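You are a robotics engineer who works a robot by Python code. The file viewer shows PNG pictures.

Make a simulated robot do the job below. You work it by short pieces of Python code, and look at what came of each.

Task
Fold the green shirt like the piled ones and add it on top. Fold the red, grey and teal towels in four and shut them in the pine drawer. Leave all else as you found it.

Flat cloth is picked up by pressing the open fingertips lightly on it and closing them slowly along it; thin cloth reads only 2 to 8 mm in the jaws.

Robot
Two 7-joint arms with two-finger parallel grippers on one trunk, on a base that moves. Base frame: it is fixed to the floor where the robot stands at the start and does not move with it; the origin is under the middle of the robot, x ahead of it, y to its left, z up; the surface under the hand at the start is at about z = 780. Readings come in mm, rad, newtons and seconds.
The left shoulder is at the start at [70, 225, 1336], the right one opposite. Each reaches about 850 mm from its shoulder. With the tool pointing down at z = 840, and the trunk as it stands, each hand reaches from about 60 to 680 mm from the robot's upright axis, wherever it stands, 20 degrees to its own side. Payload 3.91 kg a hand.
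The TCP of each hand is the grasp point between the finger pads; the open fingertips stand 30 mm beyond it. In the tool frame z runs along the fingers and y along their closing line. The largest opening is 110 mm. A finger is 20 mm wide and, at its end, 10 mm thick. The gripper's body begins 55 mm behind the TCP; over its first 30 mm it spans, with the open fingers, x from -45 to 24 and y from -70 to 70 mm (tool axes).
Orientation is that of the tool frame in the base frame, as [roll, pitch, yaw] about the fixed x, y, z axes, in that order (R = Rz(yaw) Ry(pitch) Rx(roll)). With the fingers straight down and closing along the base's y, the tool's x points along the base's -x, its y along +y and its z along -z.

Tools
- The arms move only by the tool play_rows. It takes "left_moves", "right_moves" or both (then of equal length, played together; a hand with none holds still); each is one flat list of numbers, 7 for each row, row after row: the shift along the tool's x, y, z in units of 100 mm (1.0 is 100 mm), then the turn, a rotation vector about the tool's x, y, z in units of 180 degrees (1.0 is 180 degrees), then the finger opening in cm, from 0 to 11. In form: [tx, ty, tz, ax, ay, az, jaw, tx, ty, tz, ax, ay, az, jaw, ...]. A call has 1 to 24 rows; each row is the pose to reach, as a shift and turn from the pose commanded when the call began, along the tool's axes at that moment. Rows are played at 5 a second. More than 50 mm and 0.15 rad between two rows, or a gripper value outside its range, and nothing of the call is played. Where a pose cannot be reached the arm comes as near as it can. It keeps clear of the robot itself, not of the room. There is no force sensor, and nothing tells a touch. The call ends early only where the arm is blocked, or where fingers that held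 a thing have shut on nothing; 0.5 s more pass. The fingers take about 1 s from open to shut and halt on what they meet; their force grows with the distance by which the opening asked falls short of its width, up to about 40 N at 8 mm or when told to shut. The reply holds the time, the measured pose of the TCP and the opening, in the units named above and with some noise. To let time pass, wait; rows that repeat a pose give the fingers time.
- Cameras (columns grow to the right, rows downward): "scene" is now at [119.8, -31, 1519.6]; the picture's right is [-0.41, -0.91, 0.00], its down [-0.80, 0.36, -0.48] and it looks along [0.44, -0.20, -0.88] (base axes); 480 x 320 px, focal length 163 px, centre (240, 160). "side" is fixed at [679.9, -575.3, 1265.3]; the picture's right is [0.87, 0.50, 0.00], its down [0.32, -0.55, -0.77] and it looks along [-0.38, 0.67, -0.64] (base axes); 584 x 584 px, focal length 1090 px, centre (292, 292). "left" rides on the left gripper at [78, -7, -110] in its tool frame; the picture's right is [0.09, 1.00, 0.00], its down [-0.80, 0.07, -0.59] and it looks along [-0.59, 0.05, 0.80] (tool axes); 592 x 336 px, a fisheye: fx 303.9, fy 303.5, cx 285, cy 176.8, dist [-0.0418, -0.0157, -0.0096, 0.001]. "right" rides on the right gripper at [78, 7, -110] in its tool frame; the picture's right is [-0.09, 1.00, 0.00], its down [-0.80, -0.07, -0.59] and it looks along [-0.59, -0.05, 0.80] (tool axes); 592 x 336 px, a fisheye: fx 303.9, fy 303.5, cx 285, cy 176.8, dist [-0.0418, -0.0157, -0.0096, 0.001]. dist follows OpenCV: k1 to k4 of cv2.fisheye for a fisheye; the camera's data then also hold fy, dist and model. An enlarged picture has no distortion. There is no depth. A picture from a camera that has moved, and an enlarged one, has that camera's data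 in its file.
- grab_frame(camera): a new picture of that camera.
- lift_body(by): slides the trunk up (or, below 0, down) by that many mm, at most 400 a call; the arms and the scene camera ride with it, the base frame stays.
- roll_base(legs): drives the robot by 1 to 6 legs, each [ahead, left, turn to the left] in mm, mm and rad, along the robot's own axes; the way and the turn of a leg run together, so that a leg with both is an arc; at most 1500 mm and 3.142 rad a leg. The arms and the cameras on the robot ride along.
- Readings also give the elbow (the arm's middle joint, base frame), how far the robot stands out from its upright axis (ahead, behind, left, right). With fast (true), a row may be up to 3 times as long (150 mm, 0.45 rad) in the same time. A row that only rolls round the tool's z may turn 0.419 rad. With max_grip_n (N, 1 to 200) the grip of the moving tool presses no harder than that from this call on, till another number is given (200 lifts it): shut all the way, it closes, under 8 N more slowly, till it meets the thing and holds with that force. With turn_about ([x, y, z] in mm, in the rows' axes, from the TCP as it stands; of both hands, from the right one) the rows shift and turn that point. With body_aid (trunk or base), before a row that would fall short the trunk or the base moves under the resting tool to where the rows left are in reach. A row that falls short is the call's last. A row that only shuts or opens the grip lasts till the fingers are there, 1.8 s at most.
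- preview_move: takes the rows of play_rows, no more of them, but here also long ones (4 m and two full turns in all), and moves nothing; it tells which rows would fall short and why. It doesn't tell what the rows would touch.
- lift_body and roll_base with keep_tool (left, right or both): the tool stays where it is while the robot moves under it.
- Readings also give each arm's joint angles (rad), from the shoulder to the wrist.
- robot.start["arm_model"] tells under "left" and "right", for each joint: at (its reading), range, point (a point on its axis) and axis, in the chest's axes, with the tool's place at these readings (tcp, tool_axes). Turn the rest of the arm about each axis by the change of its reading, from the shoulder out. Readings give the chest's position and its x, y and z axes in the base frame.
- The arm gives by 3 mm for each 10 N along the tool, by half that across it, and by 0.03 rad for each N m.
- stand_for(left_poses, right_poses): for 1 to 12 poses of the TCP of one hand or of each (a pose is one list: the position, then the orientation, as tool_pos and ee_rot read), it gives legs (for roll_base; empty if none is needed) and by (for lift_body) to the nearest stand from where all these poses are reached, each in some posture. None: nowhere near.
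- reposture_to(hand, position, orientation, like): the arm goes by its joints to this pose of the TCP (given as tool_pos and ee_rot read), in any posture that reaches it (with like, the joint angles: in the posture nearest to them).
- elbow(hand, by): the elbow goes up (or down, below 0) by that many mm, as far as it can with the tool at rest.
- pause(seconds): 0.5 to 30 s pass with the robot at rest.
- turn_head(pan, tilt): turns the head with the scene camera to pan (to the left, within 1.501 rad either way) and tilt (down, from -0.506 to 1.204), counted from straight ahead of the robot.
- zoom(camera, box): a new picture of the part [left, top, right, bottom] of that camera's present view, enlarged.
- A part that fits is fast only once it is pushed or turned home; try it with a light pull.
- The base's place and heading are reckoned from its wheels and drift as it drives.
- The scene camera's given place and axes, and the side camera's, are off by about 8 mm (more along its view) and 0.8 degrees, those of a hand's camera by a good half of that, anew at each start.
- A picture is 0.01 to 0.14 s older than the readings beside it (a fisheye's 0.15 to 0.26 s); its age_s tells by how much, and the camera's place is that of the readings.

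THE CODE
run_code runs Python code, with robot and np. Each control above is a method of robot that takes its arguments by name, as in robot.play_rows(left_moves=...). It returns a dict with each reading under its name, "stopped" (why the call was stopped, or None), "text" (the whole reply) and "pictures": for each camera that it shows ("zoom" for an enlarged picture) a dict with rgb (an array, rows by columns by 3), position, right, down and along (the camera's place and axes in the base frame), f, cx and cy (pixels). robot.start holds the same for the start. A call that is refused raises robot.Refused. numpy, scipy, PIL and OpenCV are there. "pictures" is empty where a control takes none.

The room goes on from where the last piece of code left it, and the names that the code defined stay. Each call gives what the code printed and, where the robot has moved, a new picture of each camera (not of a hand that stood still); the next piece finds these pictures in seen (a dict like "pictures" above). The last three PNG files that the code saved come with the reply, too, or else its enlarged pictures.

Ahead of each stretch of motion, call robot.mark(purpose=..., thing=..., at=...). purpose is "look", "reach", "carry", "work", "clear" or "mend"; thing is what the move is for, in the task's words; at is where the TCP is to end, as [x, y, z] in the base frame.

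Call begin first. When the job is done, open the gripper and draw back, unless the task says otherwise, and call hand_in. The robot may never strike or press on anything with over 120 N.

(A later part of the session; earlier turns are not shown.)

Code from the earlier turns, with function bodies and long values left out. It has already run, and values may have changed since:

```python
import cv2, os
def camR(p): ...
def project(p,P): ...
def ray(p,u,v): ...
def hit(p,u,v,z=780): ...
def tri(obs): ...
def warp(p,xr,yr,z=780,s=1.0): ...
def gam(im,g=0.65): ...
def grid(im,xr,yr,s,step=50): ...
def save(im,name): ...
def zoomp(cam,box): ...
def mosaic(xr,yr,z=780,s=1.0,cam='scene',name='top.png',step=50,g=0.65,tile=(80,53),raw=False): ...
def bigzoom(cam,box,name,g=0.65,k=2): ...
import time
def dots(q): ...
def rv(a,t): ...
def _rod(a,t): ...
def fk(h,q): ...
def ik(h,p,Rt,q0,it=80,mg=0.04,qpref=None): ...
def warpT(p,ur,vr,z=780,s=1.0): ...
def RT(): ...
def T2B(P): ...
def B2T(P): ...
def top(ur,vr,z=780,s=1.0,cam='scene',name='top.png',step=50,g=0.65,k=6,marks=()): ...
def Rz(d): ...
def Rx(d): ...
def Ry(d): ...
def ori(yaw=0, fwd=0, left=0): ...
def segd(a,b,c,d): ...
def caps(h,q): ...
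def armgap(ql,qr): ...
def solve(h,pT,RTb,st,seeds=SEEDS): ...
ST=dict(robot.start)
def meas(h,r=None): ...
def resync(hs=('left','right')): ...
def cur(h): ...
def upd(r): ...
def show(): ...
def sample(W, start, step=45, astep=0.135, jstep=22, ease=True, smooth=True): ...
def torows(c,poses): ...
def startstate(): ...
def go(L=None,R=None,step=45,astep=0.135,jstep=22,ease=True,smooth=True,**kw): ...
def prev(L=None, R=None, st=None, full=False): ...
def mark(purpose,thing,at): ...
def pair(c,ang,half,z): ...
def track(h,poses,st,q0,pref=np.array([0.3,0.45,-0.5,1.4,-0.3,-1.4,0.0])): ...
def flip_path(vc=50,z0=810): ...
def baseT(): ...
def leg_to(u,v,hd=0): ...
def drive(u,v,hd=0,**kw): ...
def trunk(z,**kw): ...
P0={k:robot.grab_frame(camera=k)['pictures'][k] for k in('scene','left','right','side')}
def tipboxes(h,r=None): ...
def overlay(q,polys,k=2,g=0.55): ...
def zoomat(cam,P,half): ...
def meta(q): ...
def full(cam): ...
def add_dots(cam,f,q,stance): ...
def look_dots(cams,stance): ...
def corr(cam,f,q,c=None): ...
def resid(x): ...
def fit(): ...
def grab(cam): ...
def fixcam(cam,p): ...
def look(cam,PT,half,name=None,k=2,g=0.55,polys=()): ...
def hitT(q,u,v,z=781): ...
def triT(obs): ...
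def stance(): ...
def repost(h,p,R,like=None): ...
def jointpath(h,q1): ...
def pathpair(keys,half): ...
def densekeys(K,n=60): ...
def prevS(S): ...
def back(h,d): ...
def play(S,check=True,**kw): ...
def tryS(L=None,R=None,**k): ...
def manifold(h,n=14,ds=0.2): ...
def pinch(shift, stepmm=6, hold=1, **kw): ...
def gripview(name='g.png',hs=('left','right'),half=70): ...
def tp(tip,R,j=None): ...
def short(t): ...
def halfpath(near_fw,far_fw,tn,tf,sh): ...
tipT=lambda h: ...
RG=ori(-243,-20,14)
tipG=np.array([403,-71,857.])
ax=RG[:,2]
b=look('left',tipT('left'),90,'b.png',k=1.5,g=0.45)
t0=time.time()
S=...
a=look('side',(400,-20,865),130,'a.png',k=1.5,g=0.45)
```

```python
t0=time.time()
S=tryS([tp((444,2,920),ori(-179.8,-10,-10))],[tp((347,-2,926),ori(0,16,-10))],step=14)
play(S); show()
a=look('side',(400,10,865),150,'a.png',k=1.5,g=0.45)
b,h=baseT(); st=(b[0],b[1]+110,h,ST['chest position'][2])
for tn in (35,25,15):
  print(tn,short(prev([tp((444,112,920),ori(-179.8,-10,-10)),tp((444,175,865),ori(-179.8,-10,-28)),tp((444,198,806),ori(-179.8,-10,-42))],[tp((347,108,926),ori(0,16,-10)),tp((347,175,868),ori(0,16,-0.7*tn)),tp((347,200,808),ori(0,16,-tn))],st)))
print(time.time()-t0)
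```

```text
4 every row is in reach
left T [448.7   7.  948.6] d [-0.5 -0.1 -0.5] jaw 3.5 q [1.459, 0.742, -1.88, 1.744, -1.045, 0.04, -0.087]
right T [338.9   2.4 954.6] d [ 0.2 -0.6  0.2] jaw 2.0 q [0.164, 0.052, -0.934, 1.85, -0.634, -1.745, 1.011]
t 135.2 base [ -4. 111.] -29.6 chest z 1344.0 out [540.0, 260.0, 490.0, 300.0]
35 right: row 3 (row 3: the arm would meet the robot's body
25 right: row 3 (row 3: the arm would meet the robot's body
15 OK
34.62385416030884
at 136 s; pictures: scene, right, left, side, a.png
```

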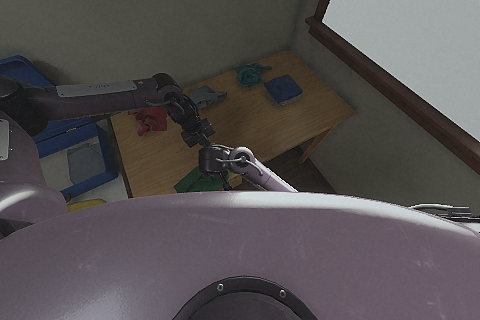

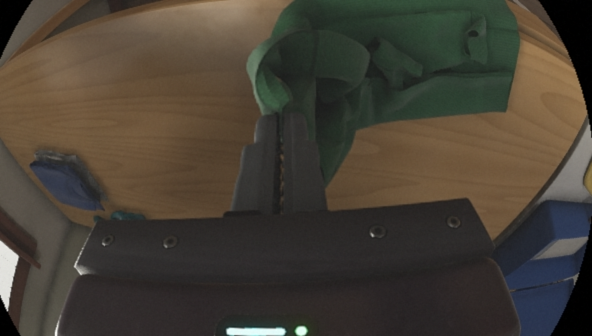

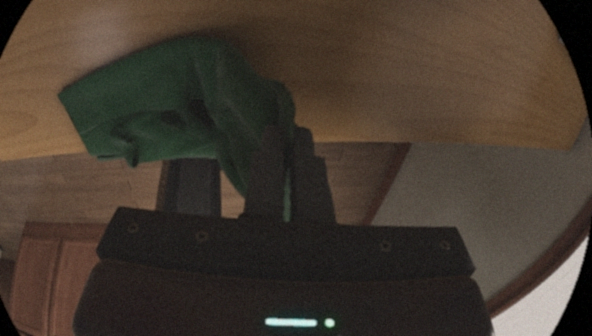

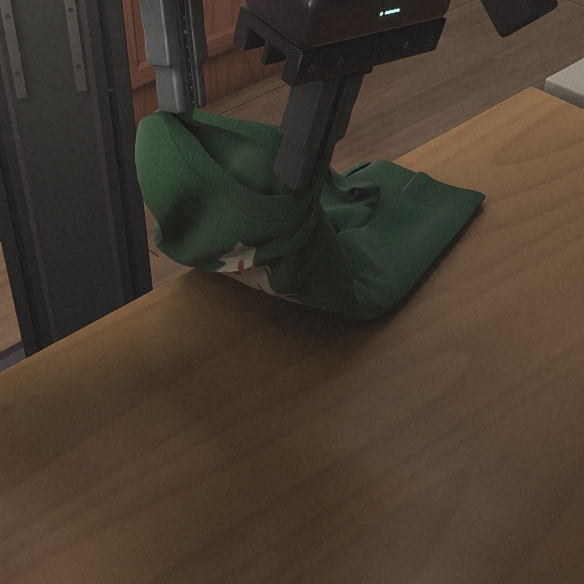

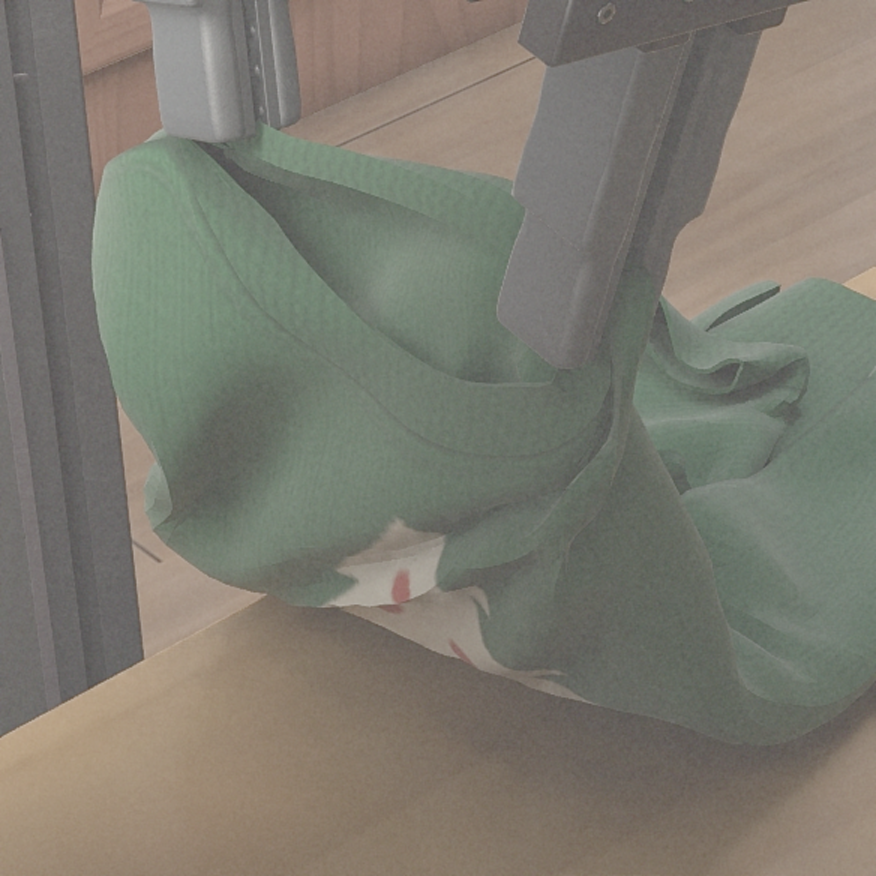

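```python
t=top((240,500),(-60,280),z=786,s=2.6,cam='side',name='ts.png',step=20,k=2)
t=top((240,500),(-60,280),z=786,s=2.6,cam='right',name='tr.png',step=20,k=2.5)
b=look('right',(360,60,830),140,'b.png',k=1.7,g=0.45)
```

```text
at 136 s; pictures: ts.png, tr.png, b.png
```

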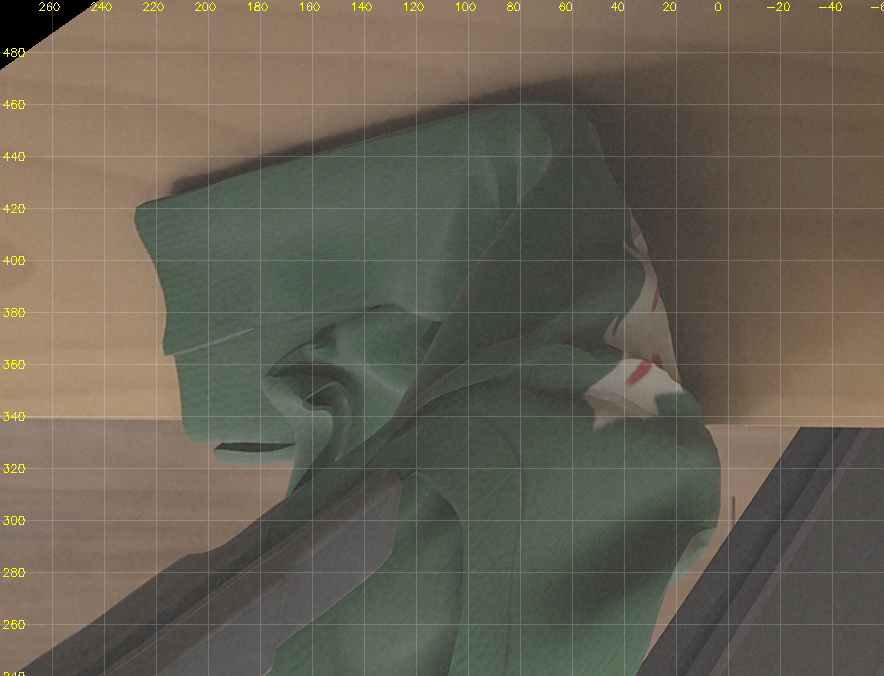

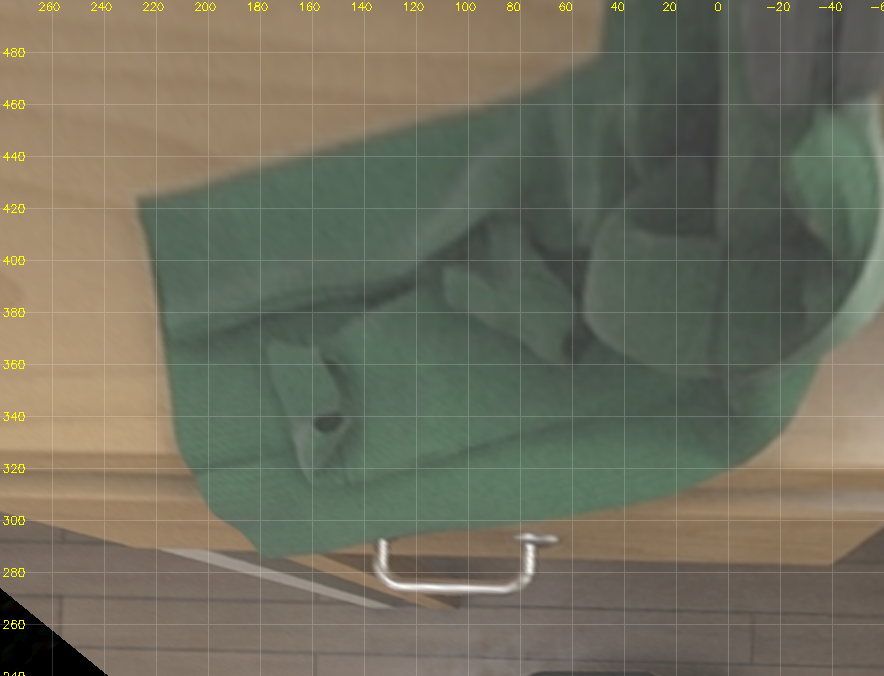

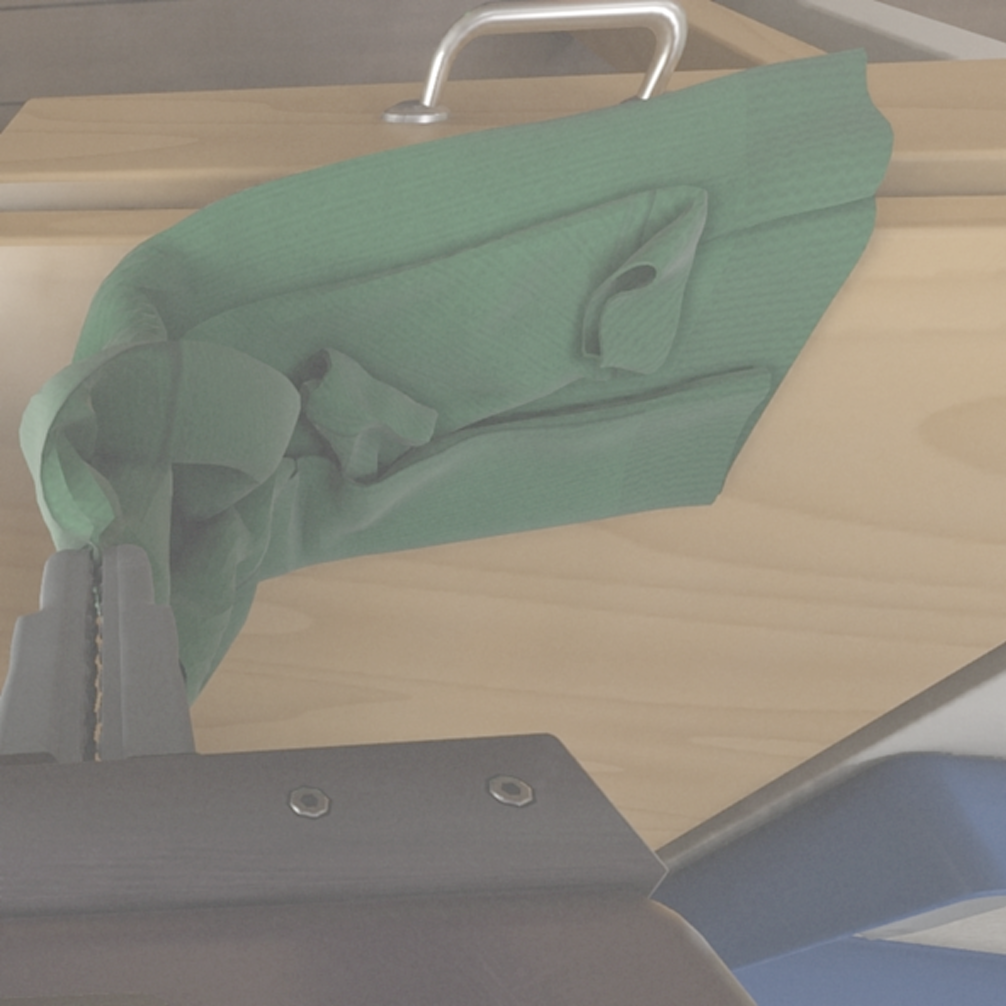

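```python
t0=time.time()
b,h=baseT()
drive(b[0]-4,b[1]+105,h); show(); print(tipT('left'),tipT('right'))
for tn in (22,18,14):
    S=tryS([tp((443,160,880),ori(-174,-10,-24)),tp((443,186,836),ori(-172,-10,-36)),tp((443,192,816),ori(-171,-10,-42))],[tp((340,163,892),ori(5,16,-12)),tp((338,190,842),ori(8,16,-0.85*tn)),tp((337,196,816),ori(9,16,-tn))],step=22)
    if 'every row' in prevS(S): break
play(S); show(); print(time.time()-t0)
a=look('side',(390,130,800),190,'a.png',k=1.7,g=0.45); gripview(half=140)
```

```text
left T [447.  114.2 948.8] d [0. 0. 0.] jaw 3.5 q [1.457, 0.747, -1.878, 1.749, -1.042, 0.033, -0.082]
right T [337.3 109.1 954.8] d [0. 0. 0.] jaw 2.0 q [0.169, 0.054, -0.942, 1.848, -0.634, -1.749, 1.018]
t 137.3 base [ -5. 213.] -29.6 chest z 1344.0 out [540.0, 260.0, 490.0, 300.0]
[441.82 108.91 919.71] [345.62 104.05 926.41]
9 right hand would fall short: row 8, 9 (row 8: the arm would meet the robot's body; short by 19.0 mm and 0.052 rad; the last pose is in reach with the trunk moved by -100.0 mm; with body_aid the robot looks for a place from which the rows are in reach)
9 every row is in reach
left T [447.2 211.4 837.1] d [-1.  -0.4 -0.9] jaw 3.5 q [0.998, 1.134, -1.943, 1.644, -0.216, 0.302, -0.536]
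right T [329.8 204.2 843.7] d [ 1.1 -0.8  0.3] jaw 2.0 q [0.422, -0.108, -1.496, 1.346, -0.361, -1.576, 1.117]
t 140.7 base [ -5. 213.] -29.6 chest z 1343.9 out [460.0, 260.0, 560.0, 280.0]
112.68476128578186
at 143 s; pictures: scene, right, left, side, a.png, g.png
```

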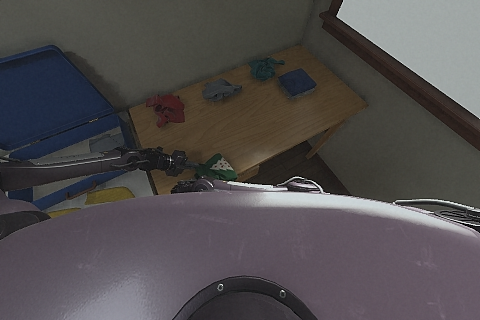

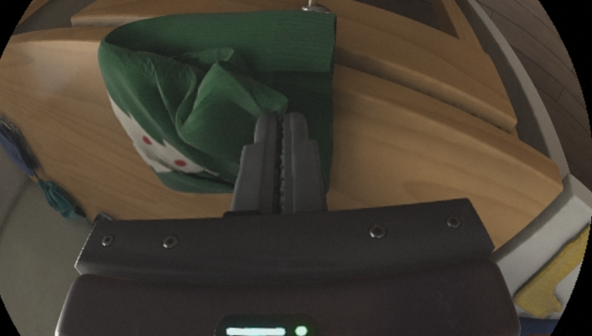

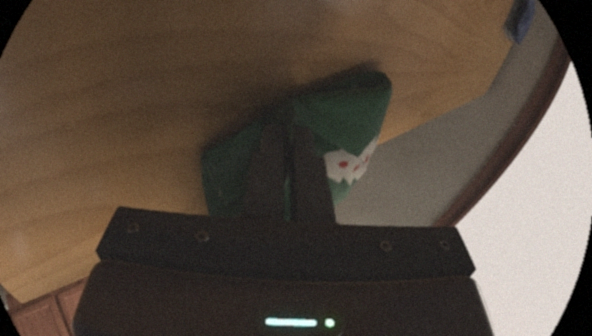

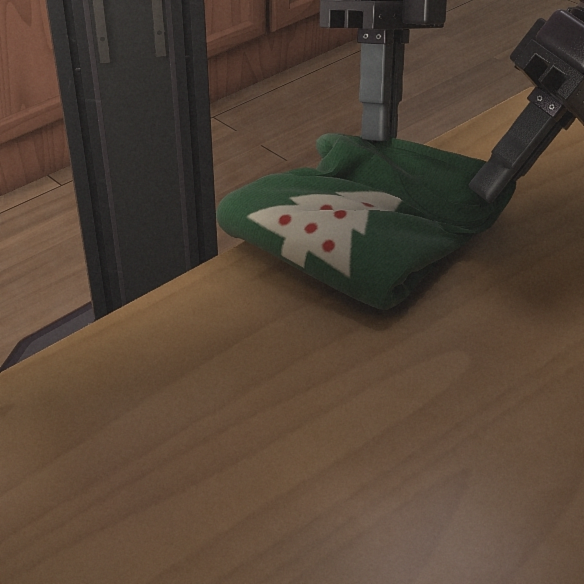

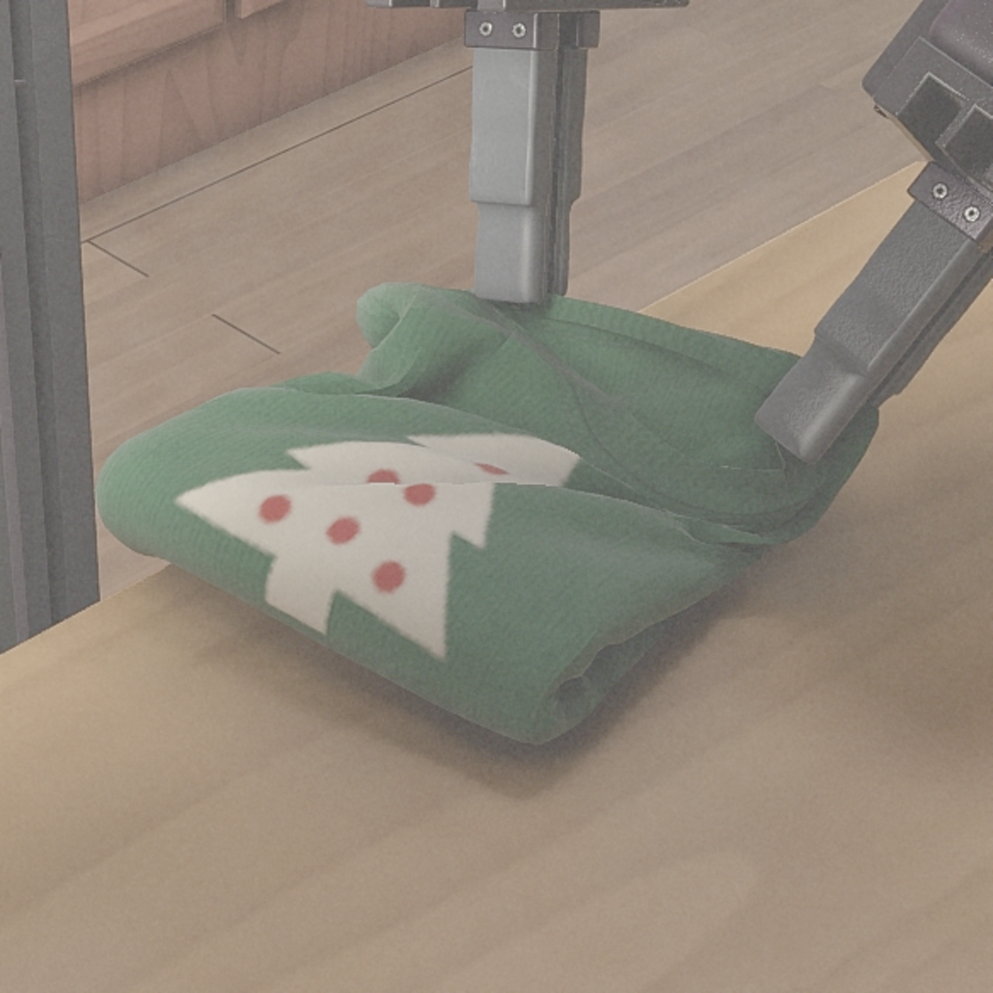

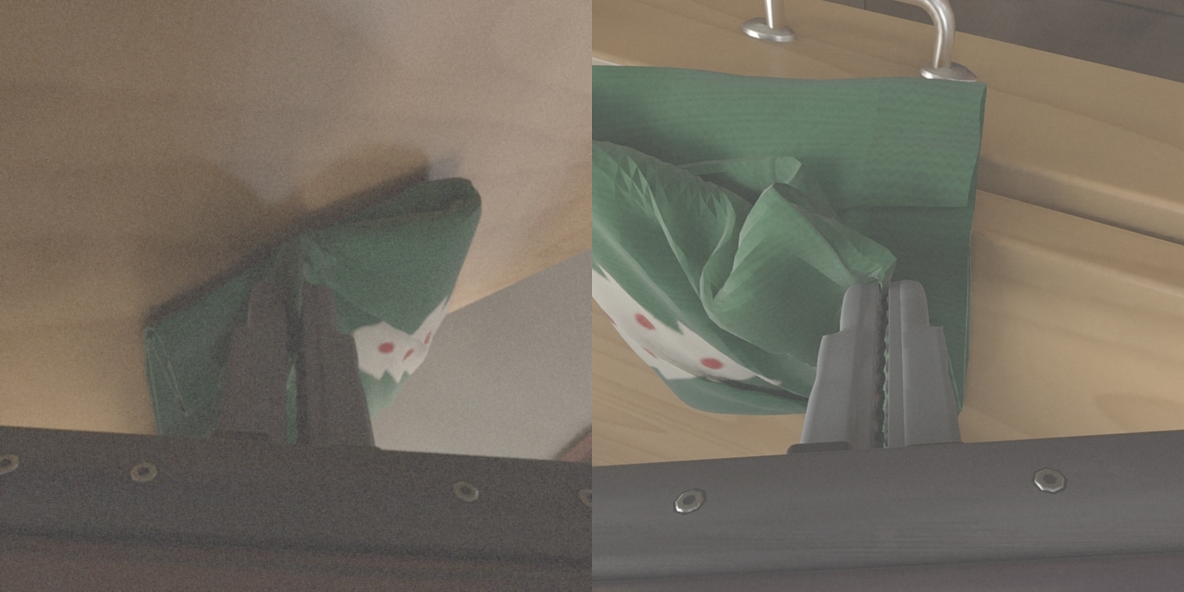

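```python
t=top((240,500),(0,300),z=800,s=2.8,cam='side',name='ts.png',step=20,k=2,marks=[tipT('left'),tipT('right')])
t=top((240,500),(0,300),z=786,s=2.8,cam='right',name='tr.png',step=20,k=2.5)
t=top((240,500),(0,300),z=795,s=2.8,cam='scene',name='t.png',step=20)
print(tipT('left'),tipT('right'))
b=look('left',(400,150,795),130,k=1.7); c=look('right',(340,150,795),150,k=1.7)
```

```text
[442.04 191.64 815.13] [338.17 195.18 816.32]
at 154 s; pictures: ts.png, tr.png, t.png
```

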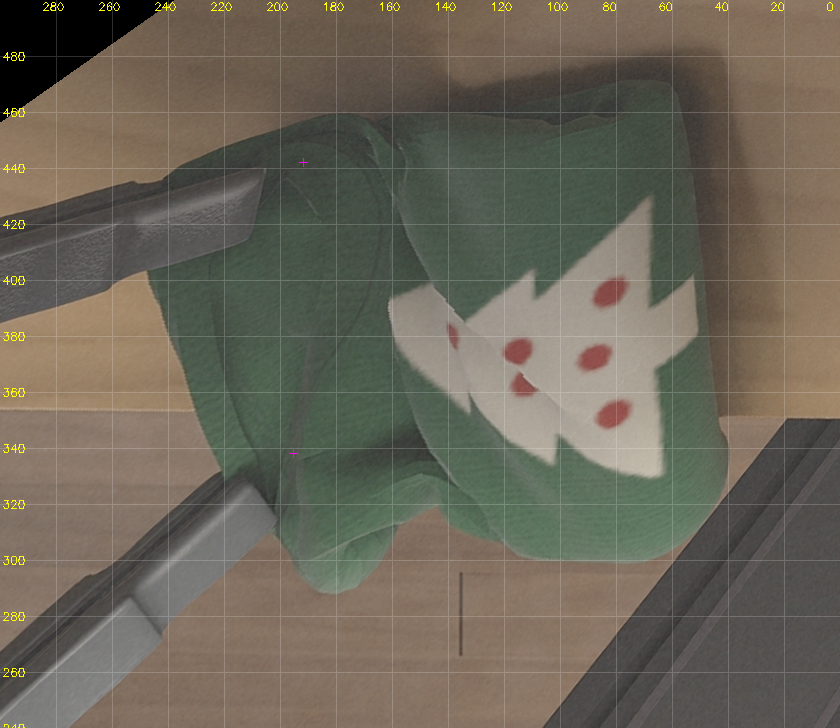

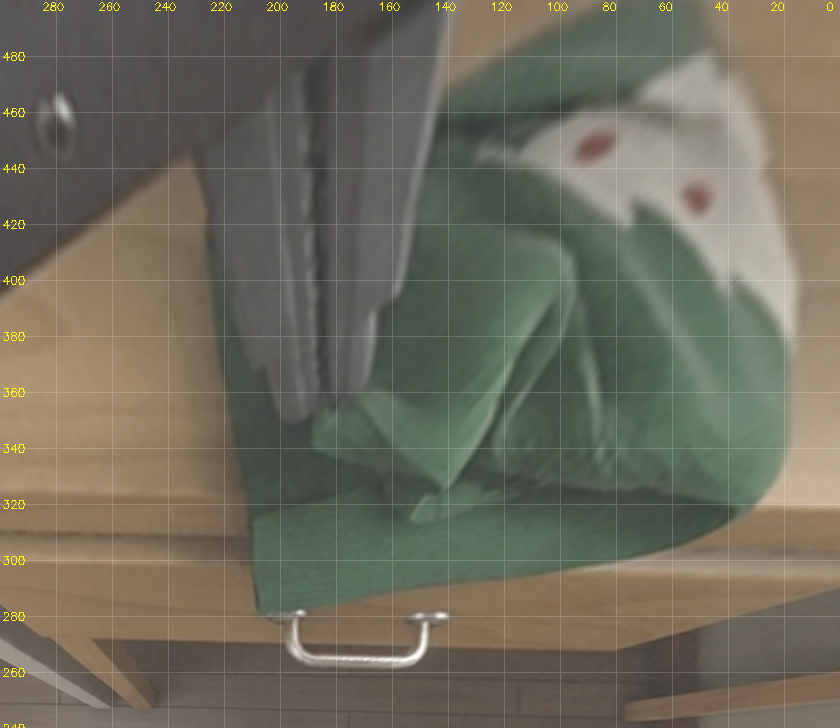

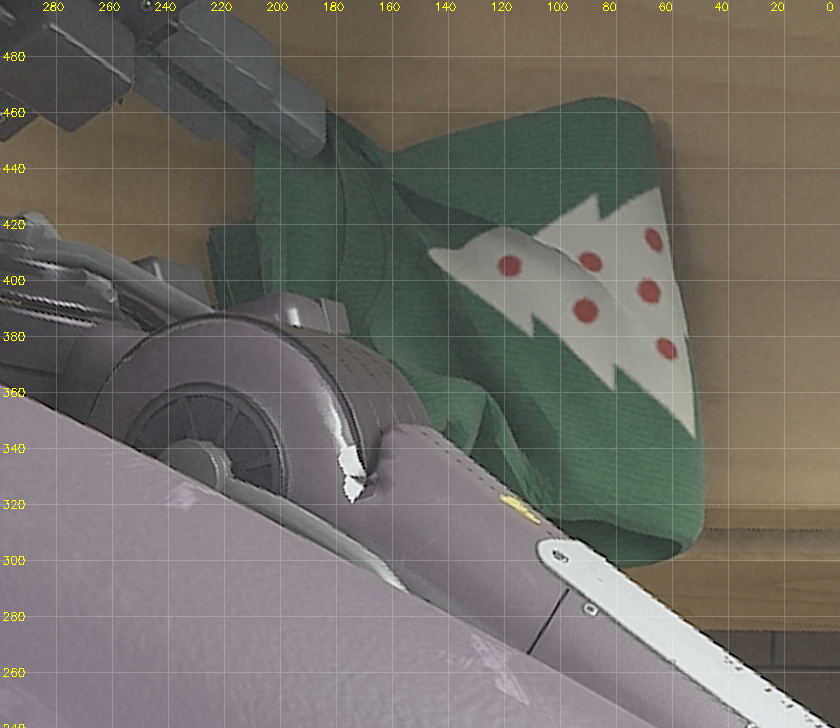

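```python
t0=time.time()
for tn in (12,8,4,0):
    S=tryS([tp((440,200,812),ori(-171,-10,-44)),tp((438,206,806),ori(-171,-10,-46))],[tp((330,209,814),ori(9,16,-(18+tn)/2)),tp((324,216,806),ori(9,16,-tn))],step=9,ease=False)
    if 'every row' in prevS(S): break
play(S); show(); print(time.time()-t0)
a=look('side',(390,130,800),190,'a.png',k=1.7,g=0.45); c=look('right',(340,150,795),150,'c.png',k=1.7,g=0.45)
```

```text
3 every row is in reach
left T [440.8 227.3 826.3] d [-2.4  0.1 -0.2] jaw 3.5 q [0.929, 1.148, -1.948, 1.6, -0.11, 0.387, -0.581]
right T [317.6 221.6 834.1] d [ 1.8 -0.4 -0.1] jaw 2.0 q [0.389, -0.084, -1.499, 1.374, -0.344, -1.492, 1.134]
t 159.2 base [ -5. 213.] -29.6 chest z 1343.8 out [440.0, 260.0, 560.0, 280.0]
153.72907209396362
at 161 s; pictures: scene, right, left, side, a.png, c.png
```

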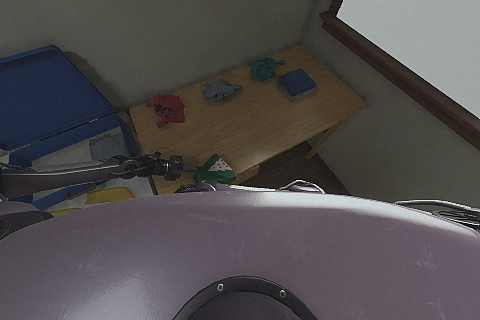

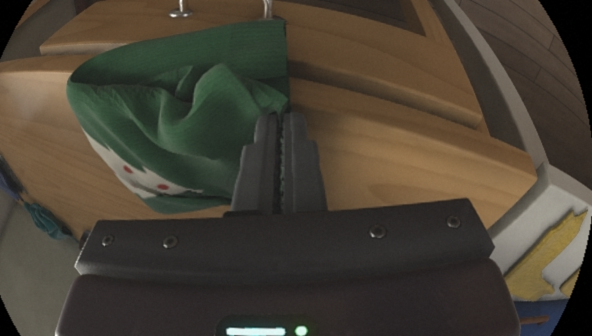

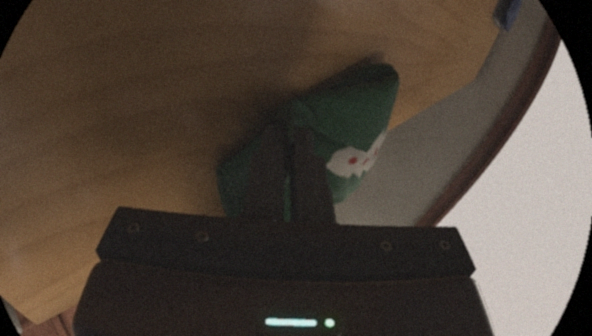

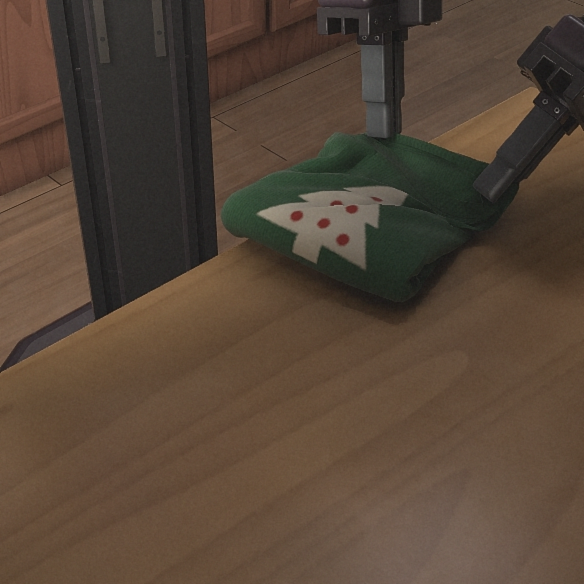

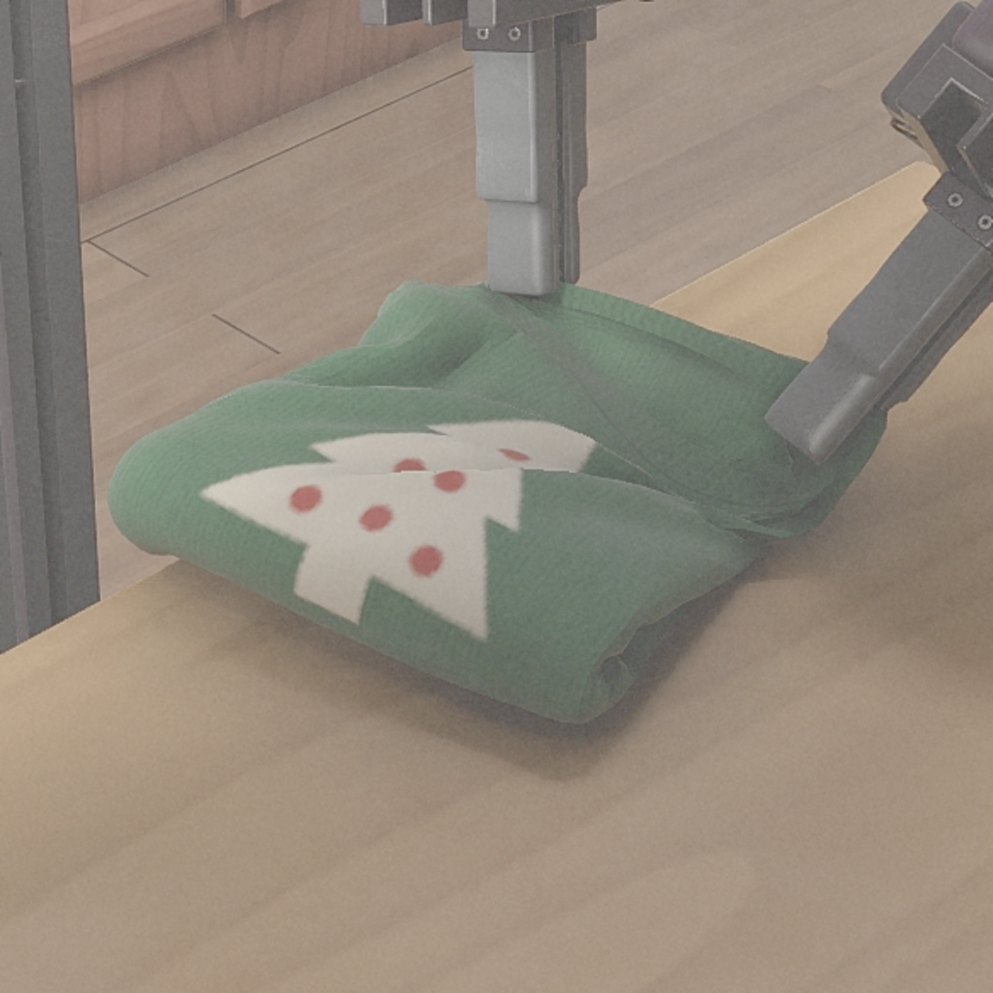

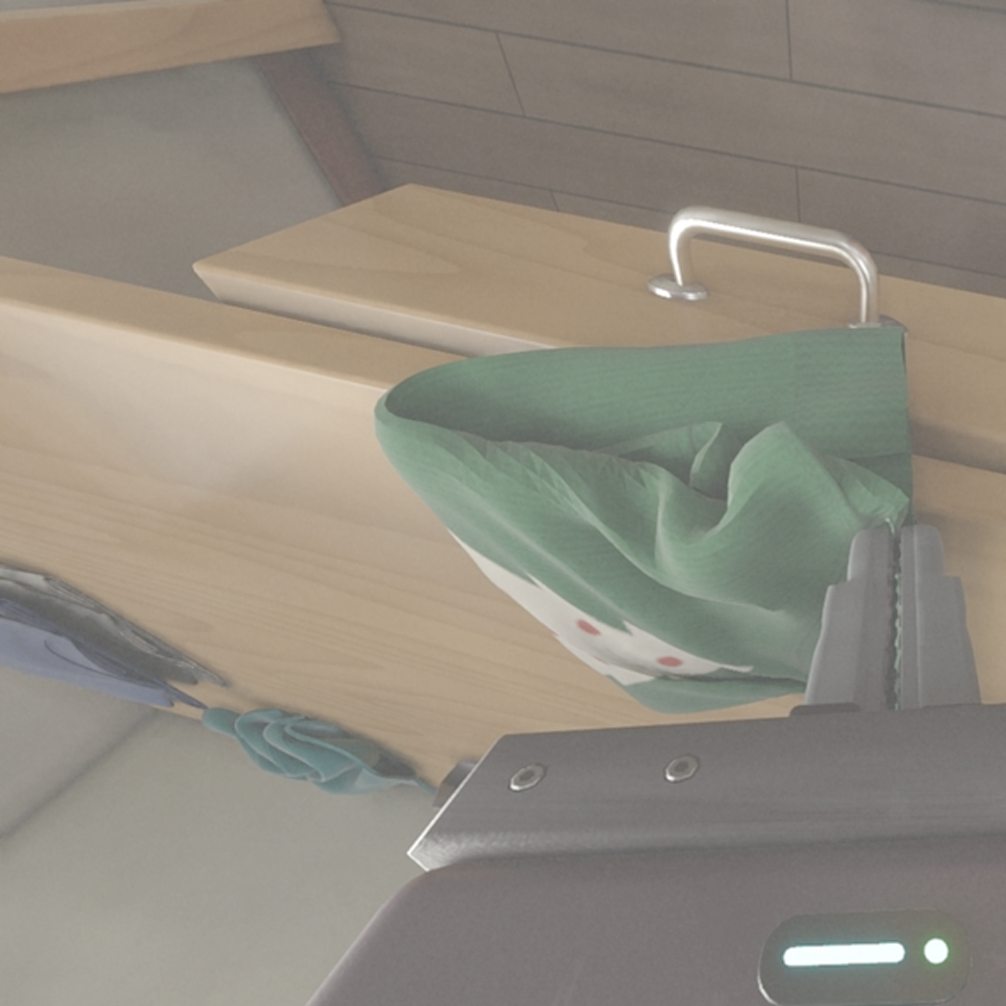

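```python
t0=time.time()
mark('clear','green shirt',(300,215,880))
RL=cur('left')[1];RR=cur('right')[1]; tl=cur('left')[0]+30*RL[:,2]; tr_=cur('right')[0]+30*RR[:,2]
S=tryS([tp(tl+[0,2,2],RL,12),tp(tl+[0,8,4],RL,20),tp(tl+[0,40,14],RL,22),tp(tl+[5,65,60],RL,24)],[tp(tr_+[0,1,1],RR,10),tp(tr_+[0,3,4],ori(9,16,-10),18),tp(tr_+[-4,5,25],ori(9,16,-6),20),tp(tr_+[-30,-15,65],ori(5,18,0),24)],step=16,jstep=10,ease=False)
play(S); show(); print(time.time()-t0)
a=look('side',(390,130,800),190,'a.png',k=1.7,g=0.45); c=look('right',(360,140,795),130,'c.png',k=1.7,g=0.45)
```

```text
8 every row is in reach
left T [448.7 291.2 886.9] d [ 0.5 -1.1  0.4] jaw 24.6 q [1.016, 1.422, -1.923, 1.765, -0.262, 0.471, -0.667]
right T [285.  200.1 899.3] d [ 0.2 -0.9 -0.2] jaw 24.2 q [0.222, 0.147, -1.299, 1.81, -0.389, -1.496, 1.107]
t 163.6 base [ -5. 213.] -29.6 chest z 1343.8 out [420.0, 260.0, 580.0, 310.0]
60.94794058799744
at 164 s; pictures: scene, right, left, side, a.png, c.png
```

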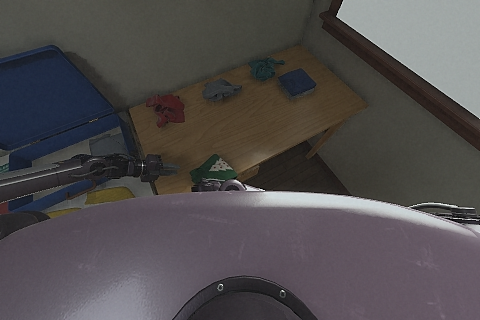

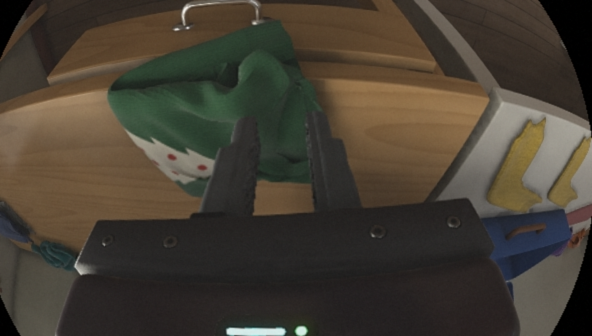

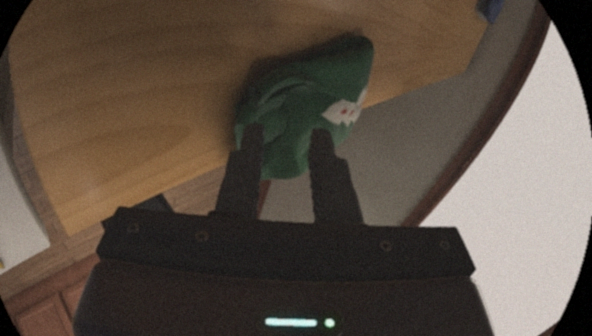

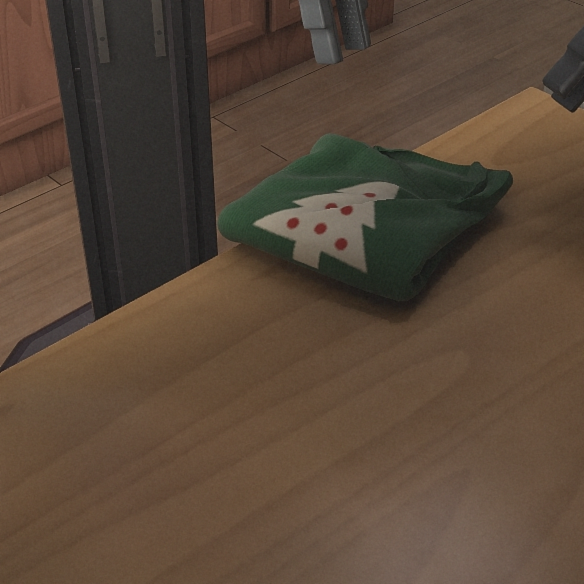

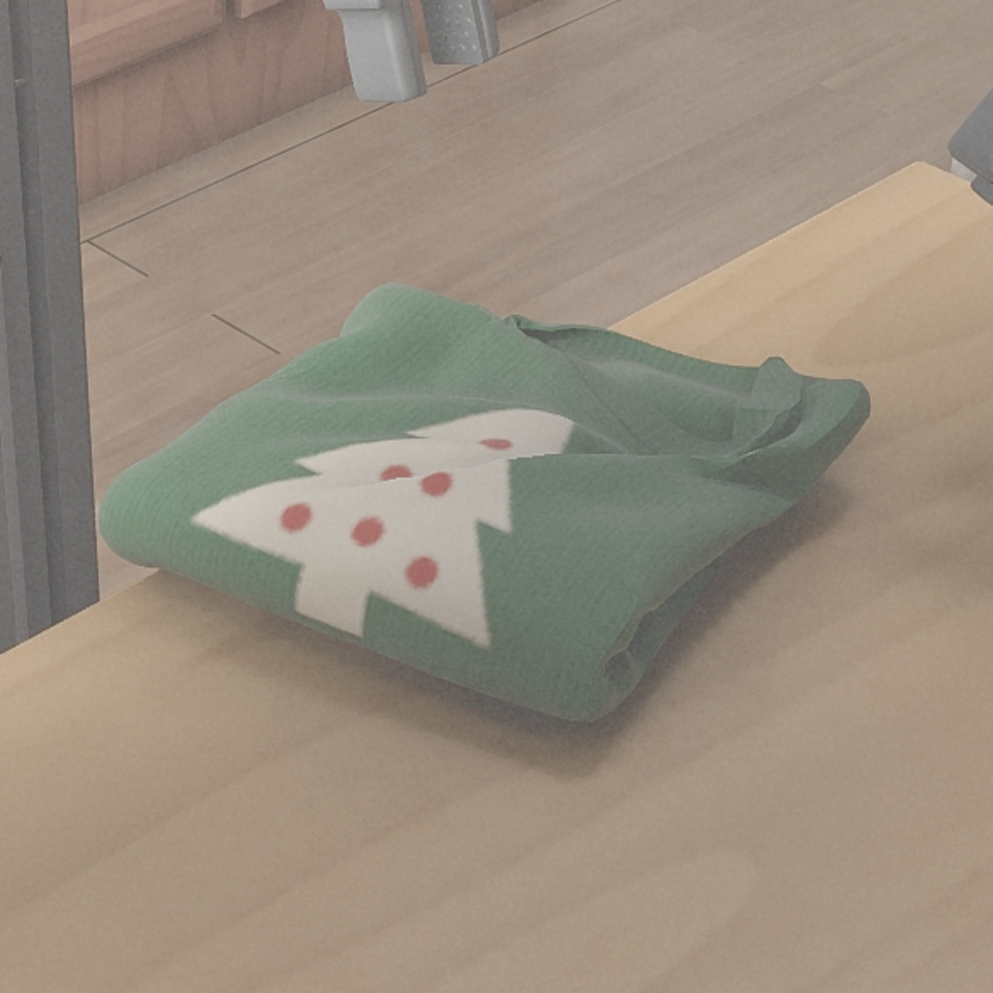

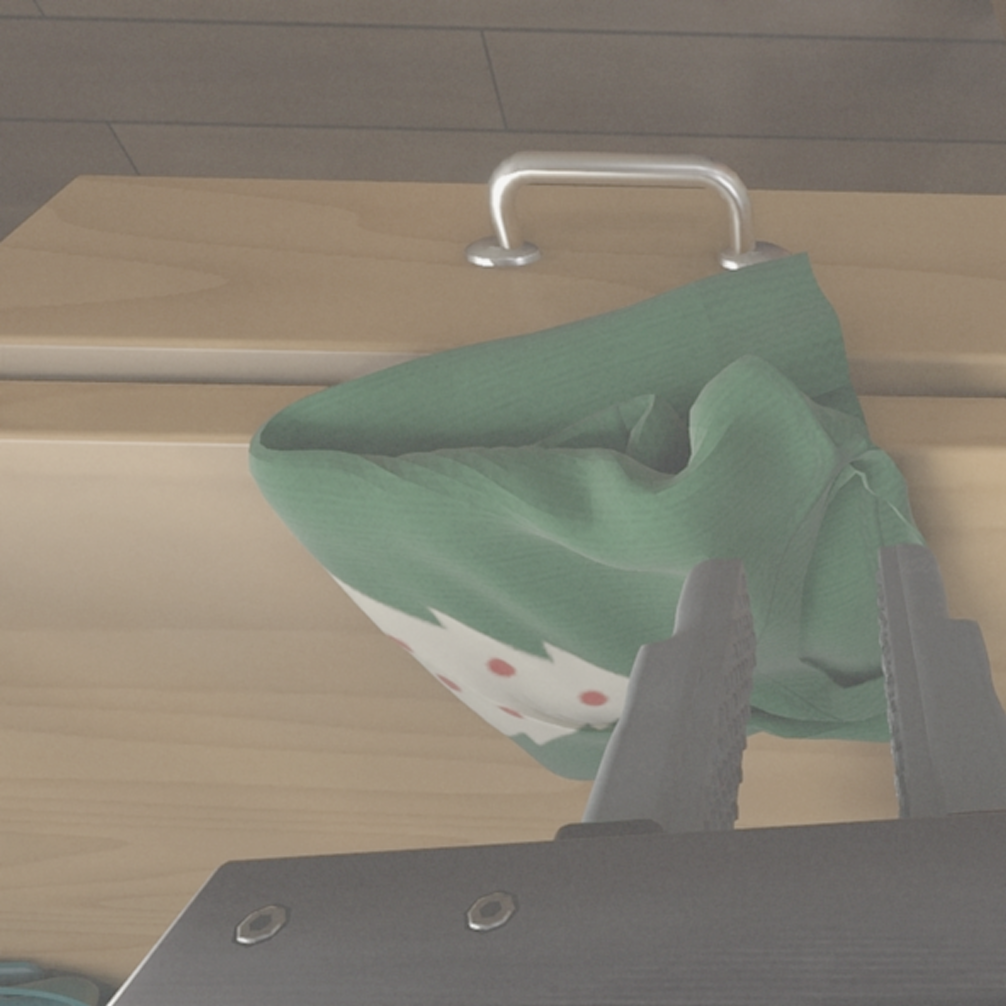

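```python
for n,x,y in[('fold near corner',(102,520),(250,450)),('shoulder bump',(385,287),(750,357)),('collar near',(515,318),(855,465)),('collar far',(775,360),(870,672)),('fold far',(590,720),(575,778)),('dot1',(296,517),(403,647)),('dot top',(495,444),(593,698)),('dot2',(397,471),(500,666))]:
    print(n,triT([(a,*x),(c,*y)]))
sc=look('scene',(330,120,760),28,'s.png',k=2.4,g=0.45)
CV1=c
```

```text
fold near corner (array([316.6,  48. , 793.8]), array([0., 0.]))
shoulder bump (array([288.4, 185.3, 798.5]), array([1., 1.]))
collar near (array([322.3, 210.3, 792.7]), array([0.5, 0.5]))
collar far (array([404.9, 223.2, 805.8]), array([6.6, 6.6]))
fold far (array([472.3,  89.8, 796.9]), array([8.6, 8.6]))
dot1 (array([373.4,  70.2, 814.1]), array([1., 1.]))
dot top (array([391.9, 126.5, 820.5]), array([0.5, 0.5]))
dot2 (array([379.6, 100.3, 817.5]), array([0.2, 0.2]))
at 164 s; pictures: s.png
```

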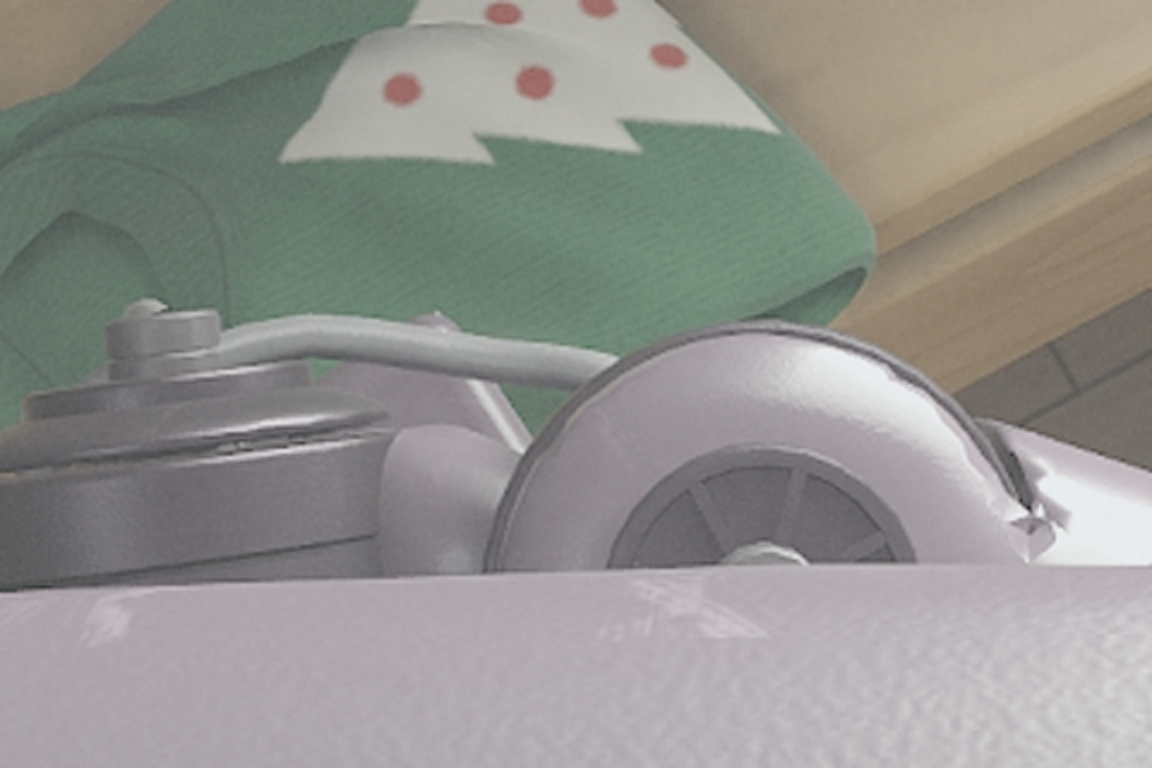

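```python
ps=grab('side'); print('cabinet foot',hitT(ps,110,146,0),hitT(ps,395,25,0))
s0=corr('scene',P0['scene'],P0['scene']); s1=grab('scene')
w1=fixcam('scene',zoomp('scene',[290,0,410,80])); w1['k']=2; save(overlay(w1,[],2,0.45),'w1.png')
save(cv2.resize(gam(P0['scene']['rgb'][40:160,340:480],0.45),None,fx=6,fy=6,interpolation=cv2.INTER_CUBIC),'w0.png')
def oriS(yaw,fwd,s,left=0): return ori(yaw,fwd,left)@Ry(s)
def clampR(f,s=-14): return oriS(-90,f,s),oriS(90,f,s)
def two(u,vc,z,f,half=48):
    RL,RR=clampR(f); return tp((u,vc+half,z),RL),tp((u,vc-half,z),RR)
seq=[two(250,130,790,80),two(312,130,770,88),two(322,130,795,70),two(350,130,900,50),two(400,130,1000,35)]
for st in [(-130,330,-25,1344),(-130,250,-15,1344),(-100,130,0,1344),(-160,130,0,1344)]:
    print(st,short(prev([s[0] for s in seq],[s[1] for s in seq],st)))
```

```text
cabinet foot [-912.85  738.45    0.  ] [-884.25 1614.09    0.  ]
(-130, 330, -25, 1344) left: row 1, 2, 3, 4, 5 (row 1: the arm would meet the other arm
(-130, 250, -15, 1344) left: row 2, 3, 4, 5 (row 2: the arm would meet the robot's body
(-100, 130, 0, 1344) right: row 1, 2, 3, 4, 5 (row 1: joint 3, 5, 6 at its end (1 is at the shoulder)
(-160, 130, 0, 1344) right: row 1, 2, 3, 4, 5 (row 1: joint 3 at its end (1 is at the shoulder)
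at 164 s; pictures: scene, side, w1.png, w0.png
```

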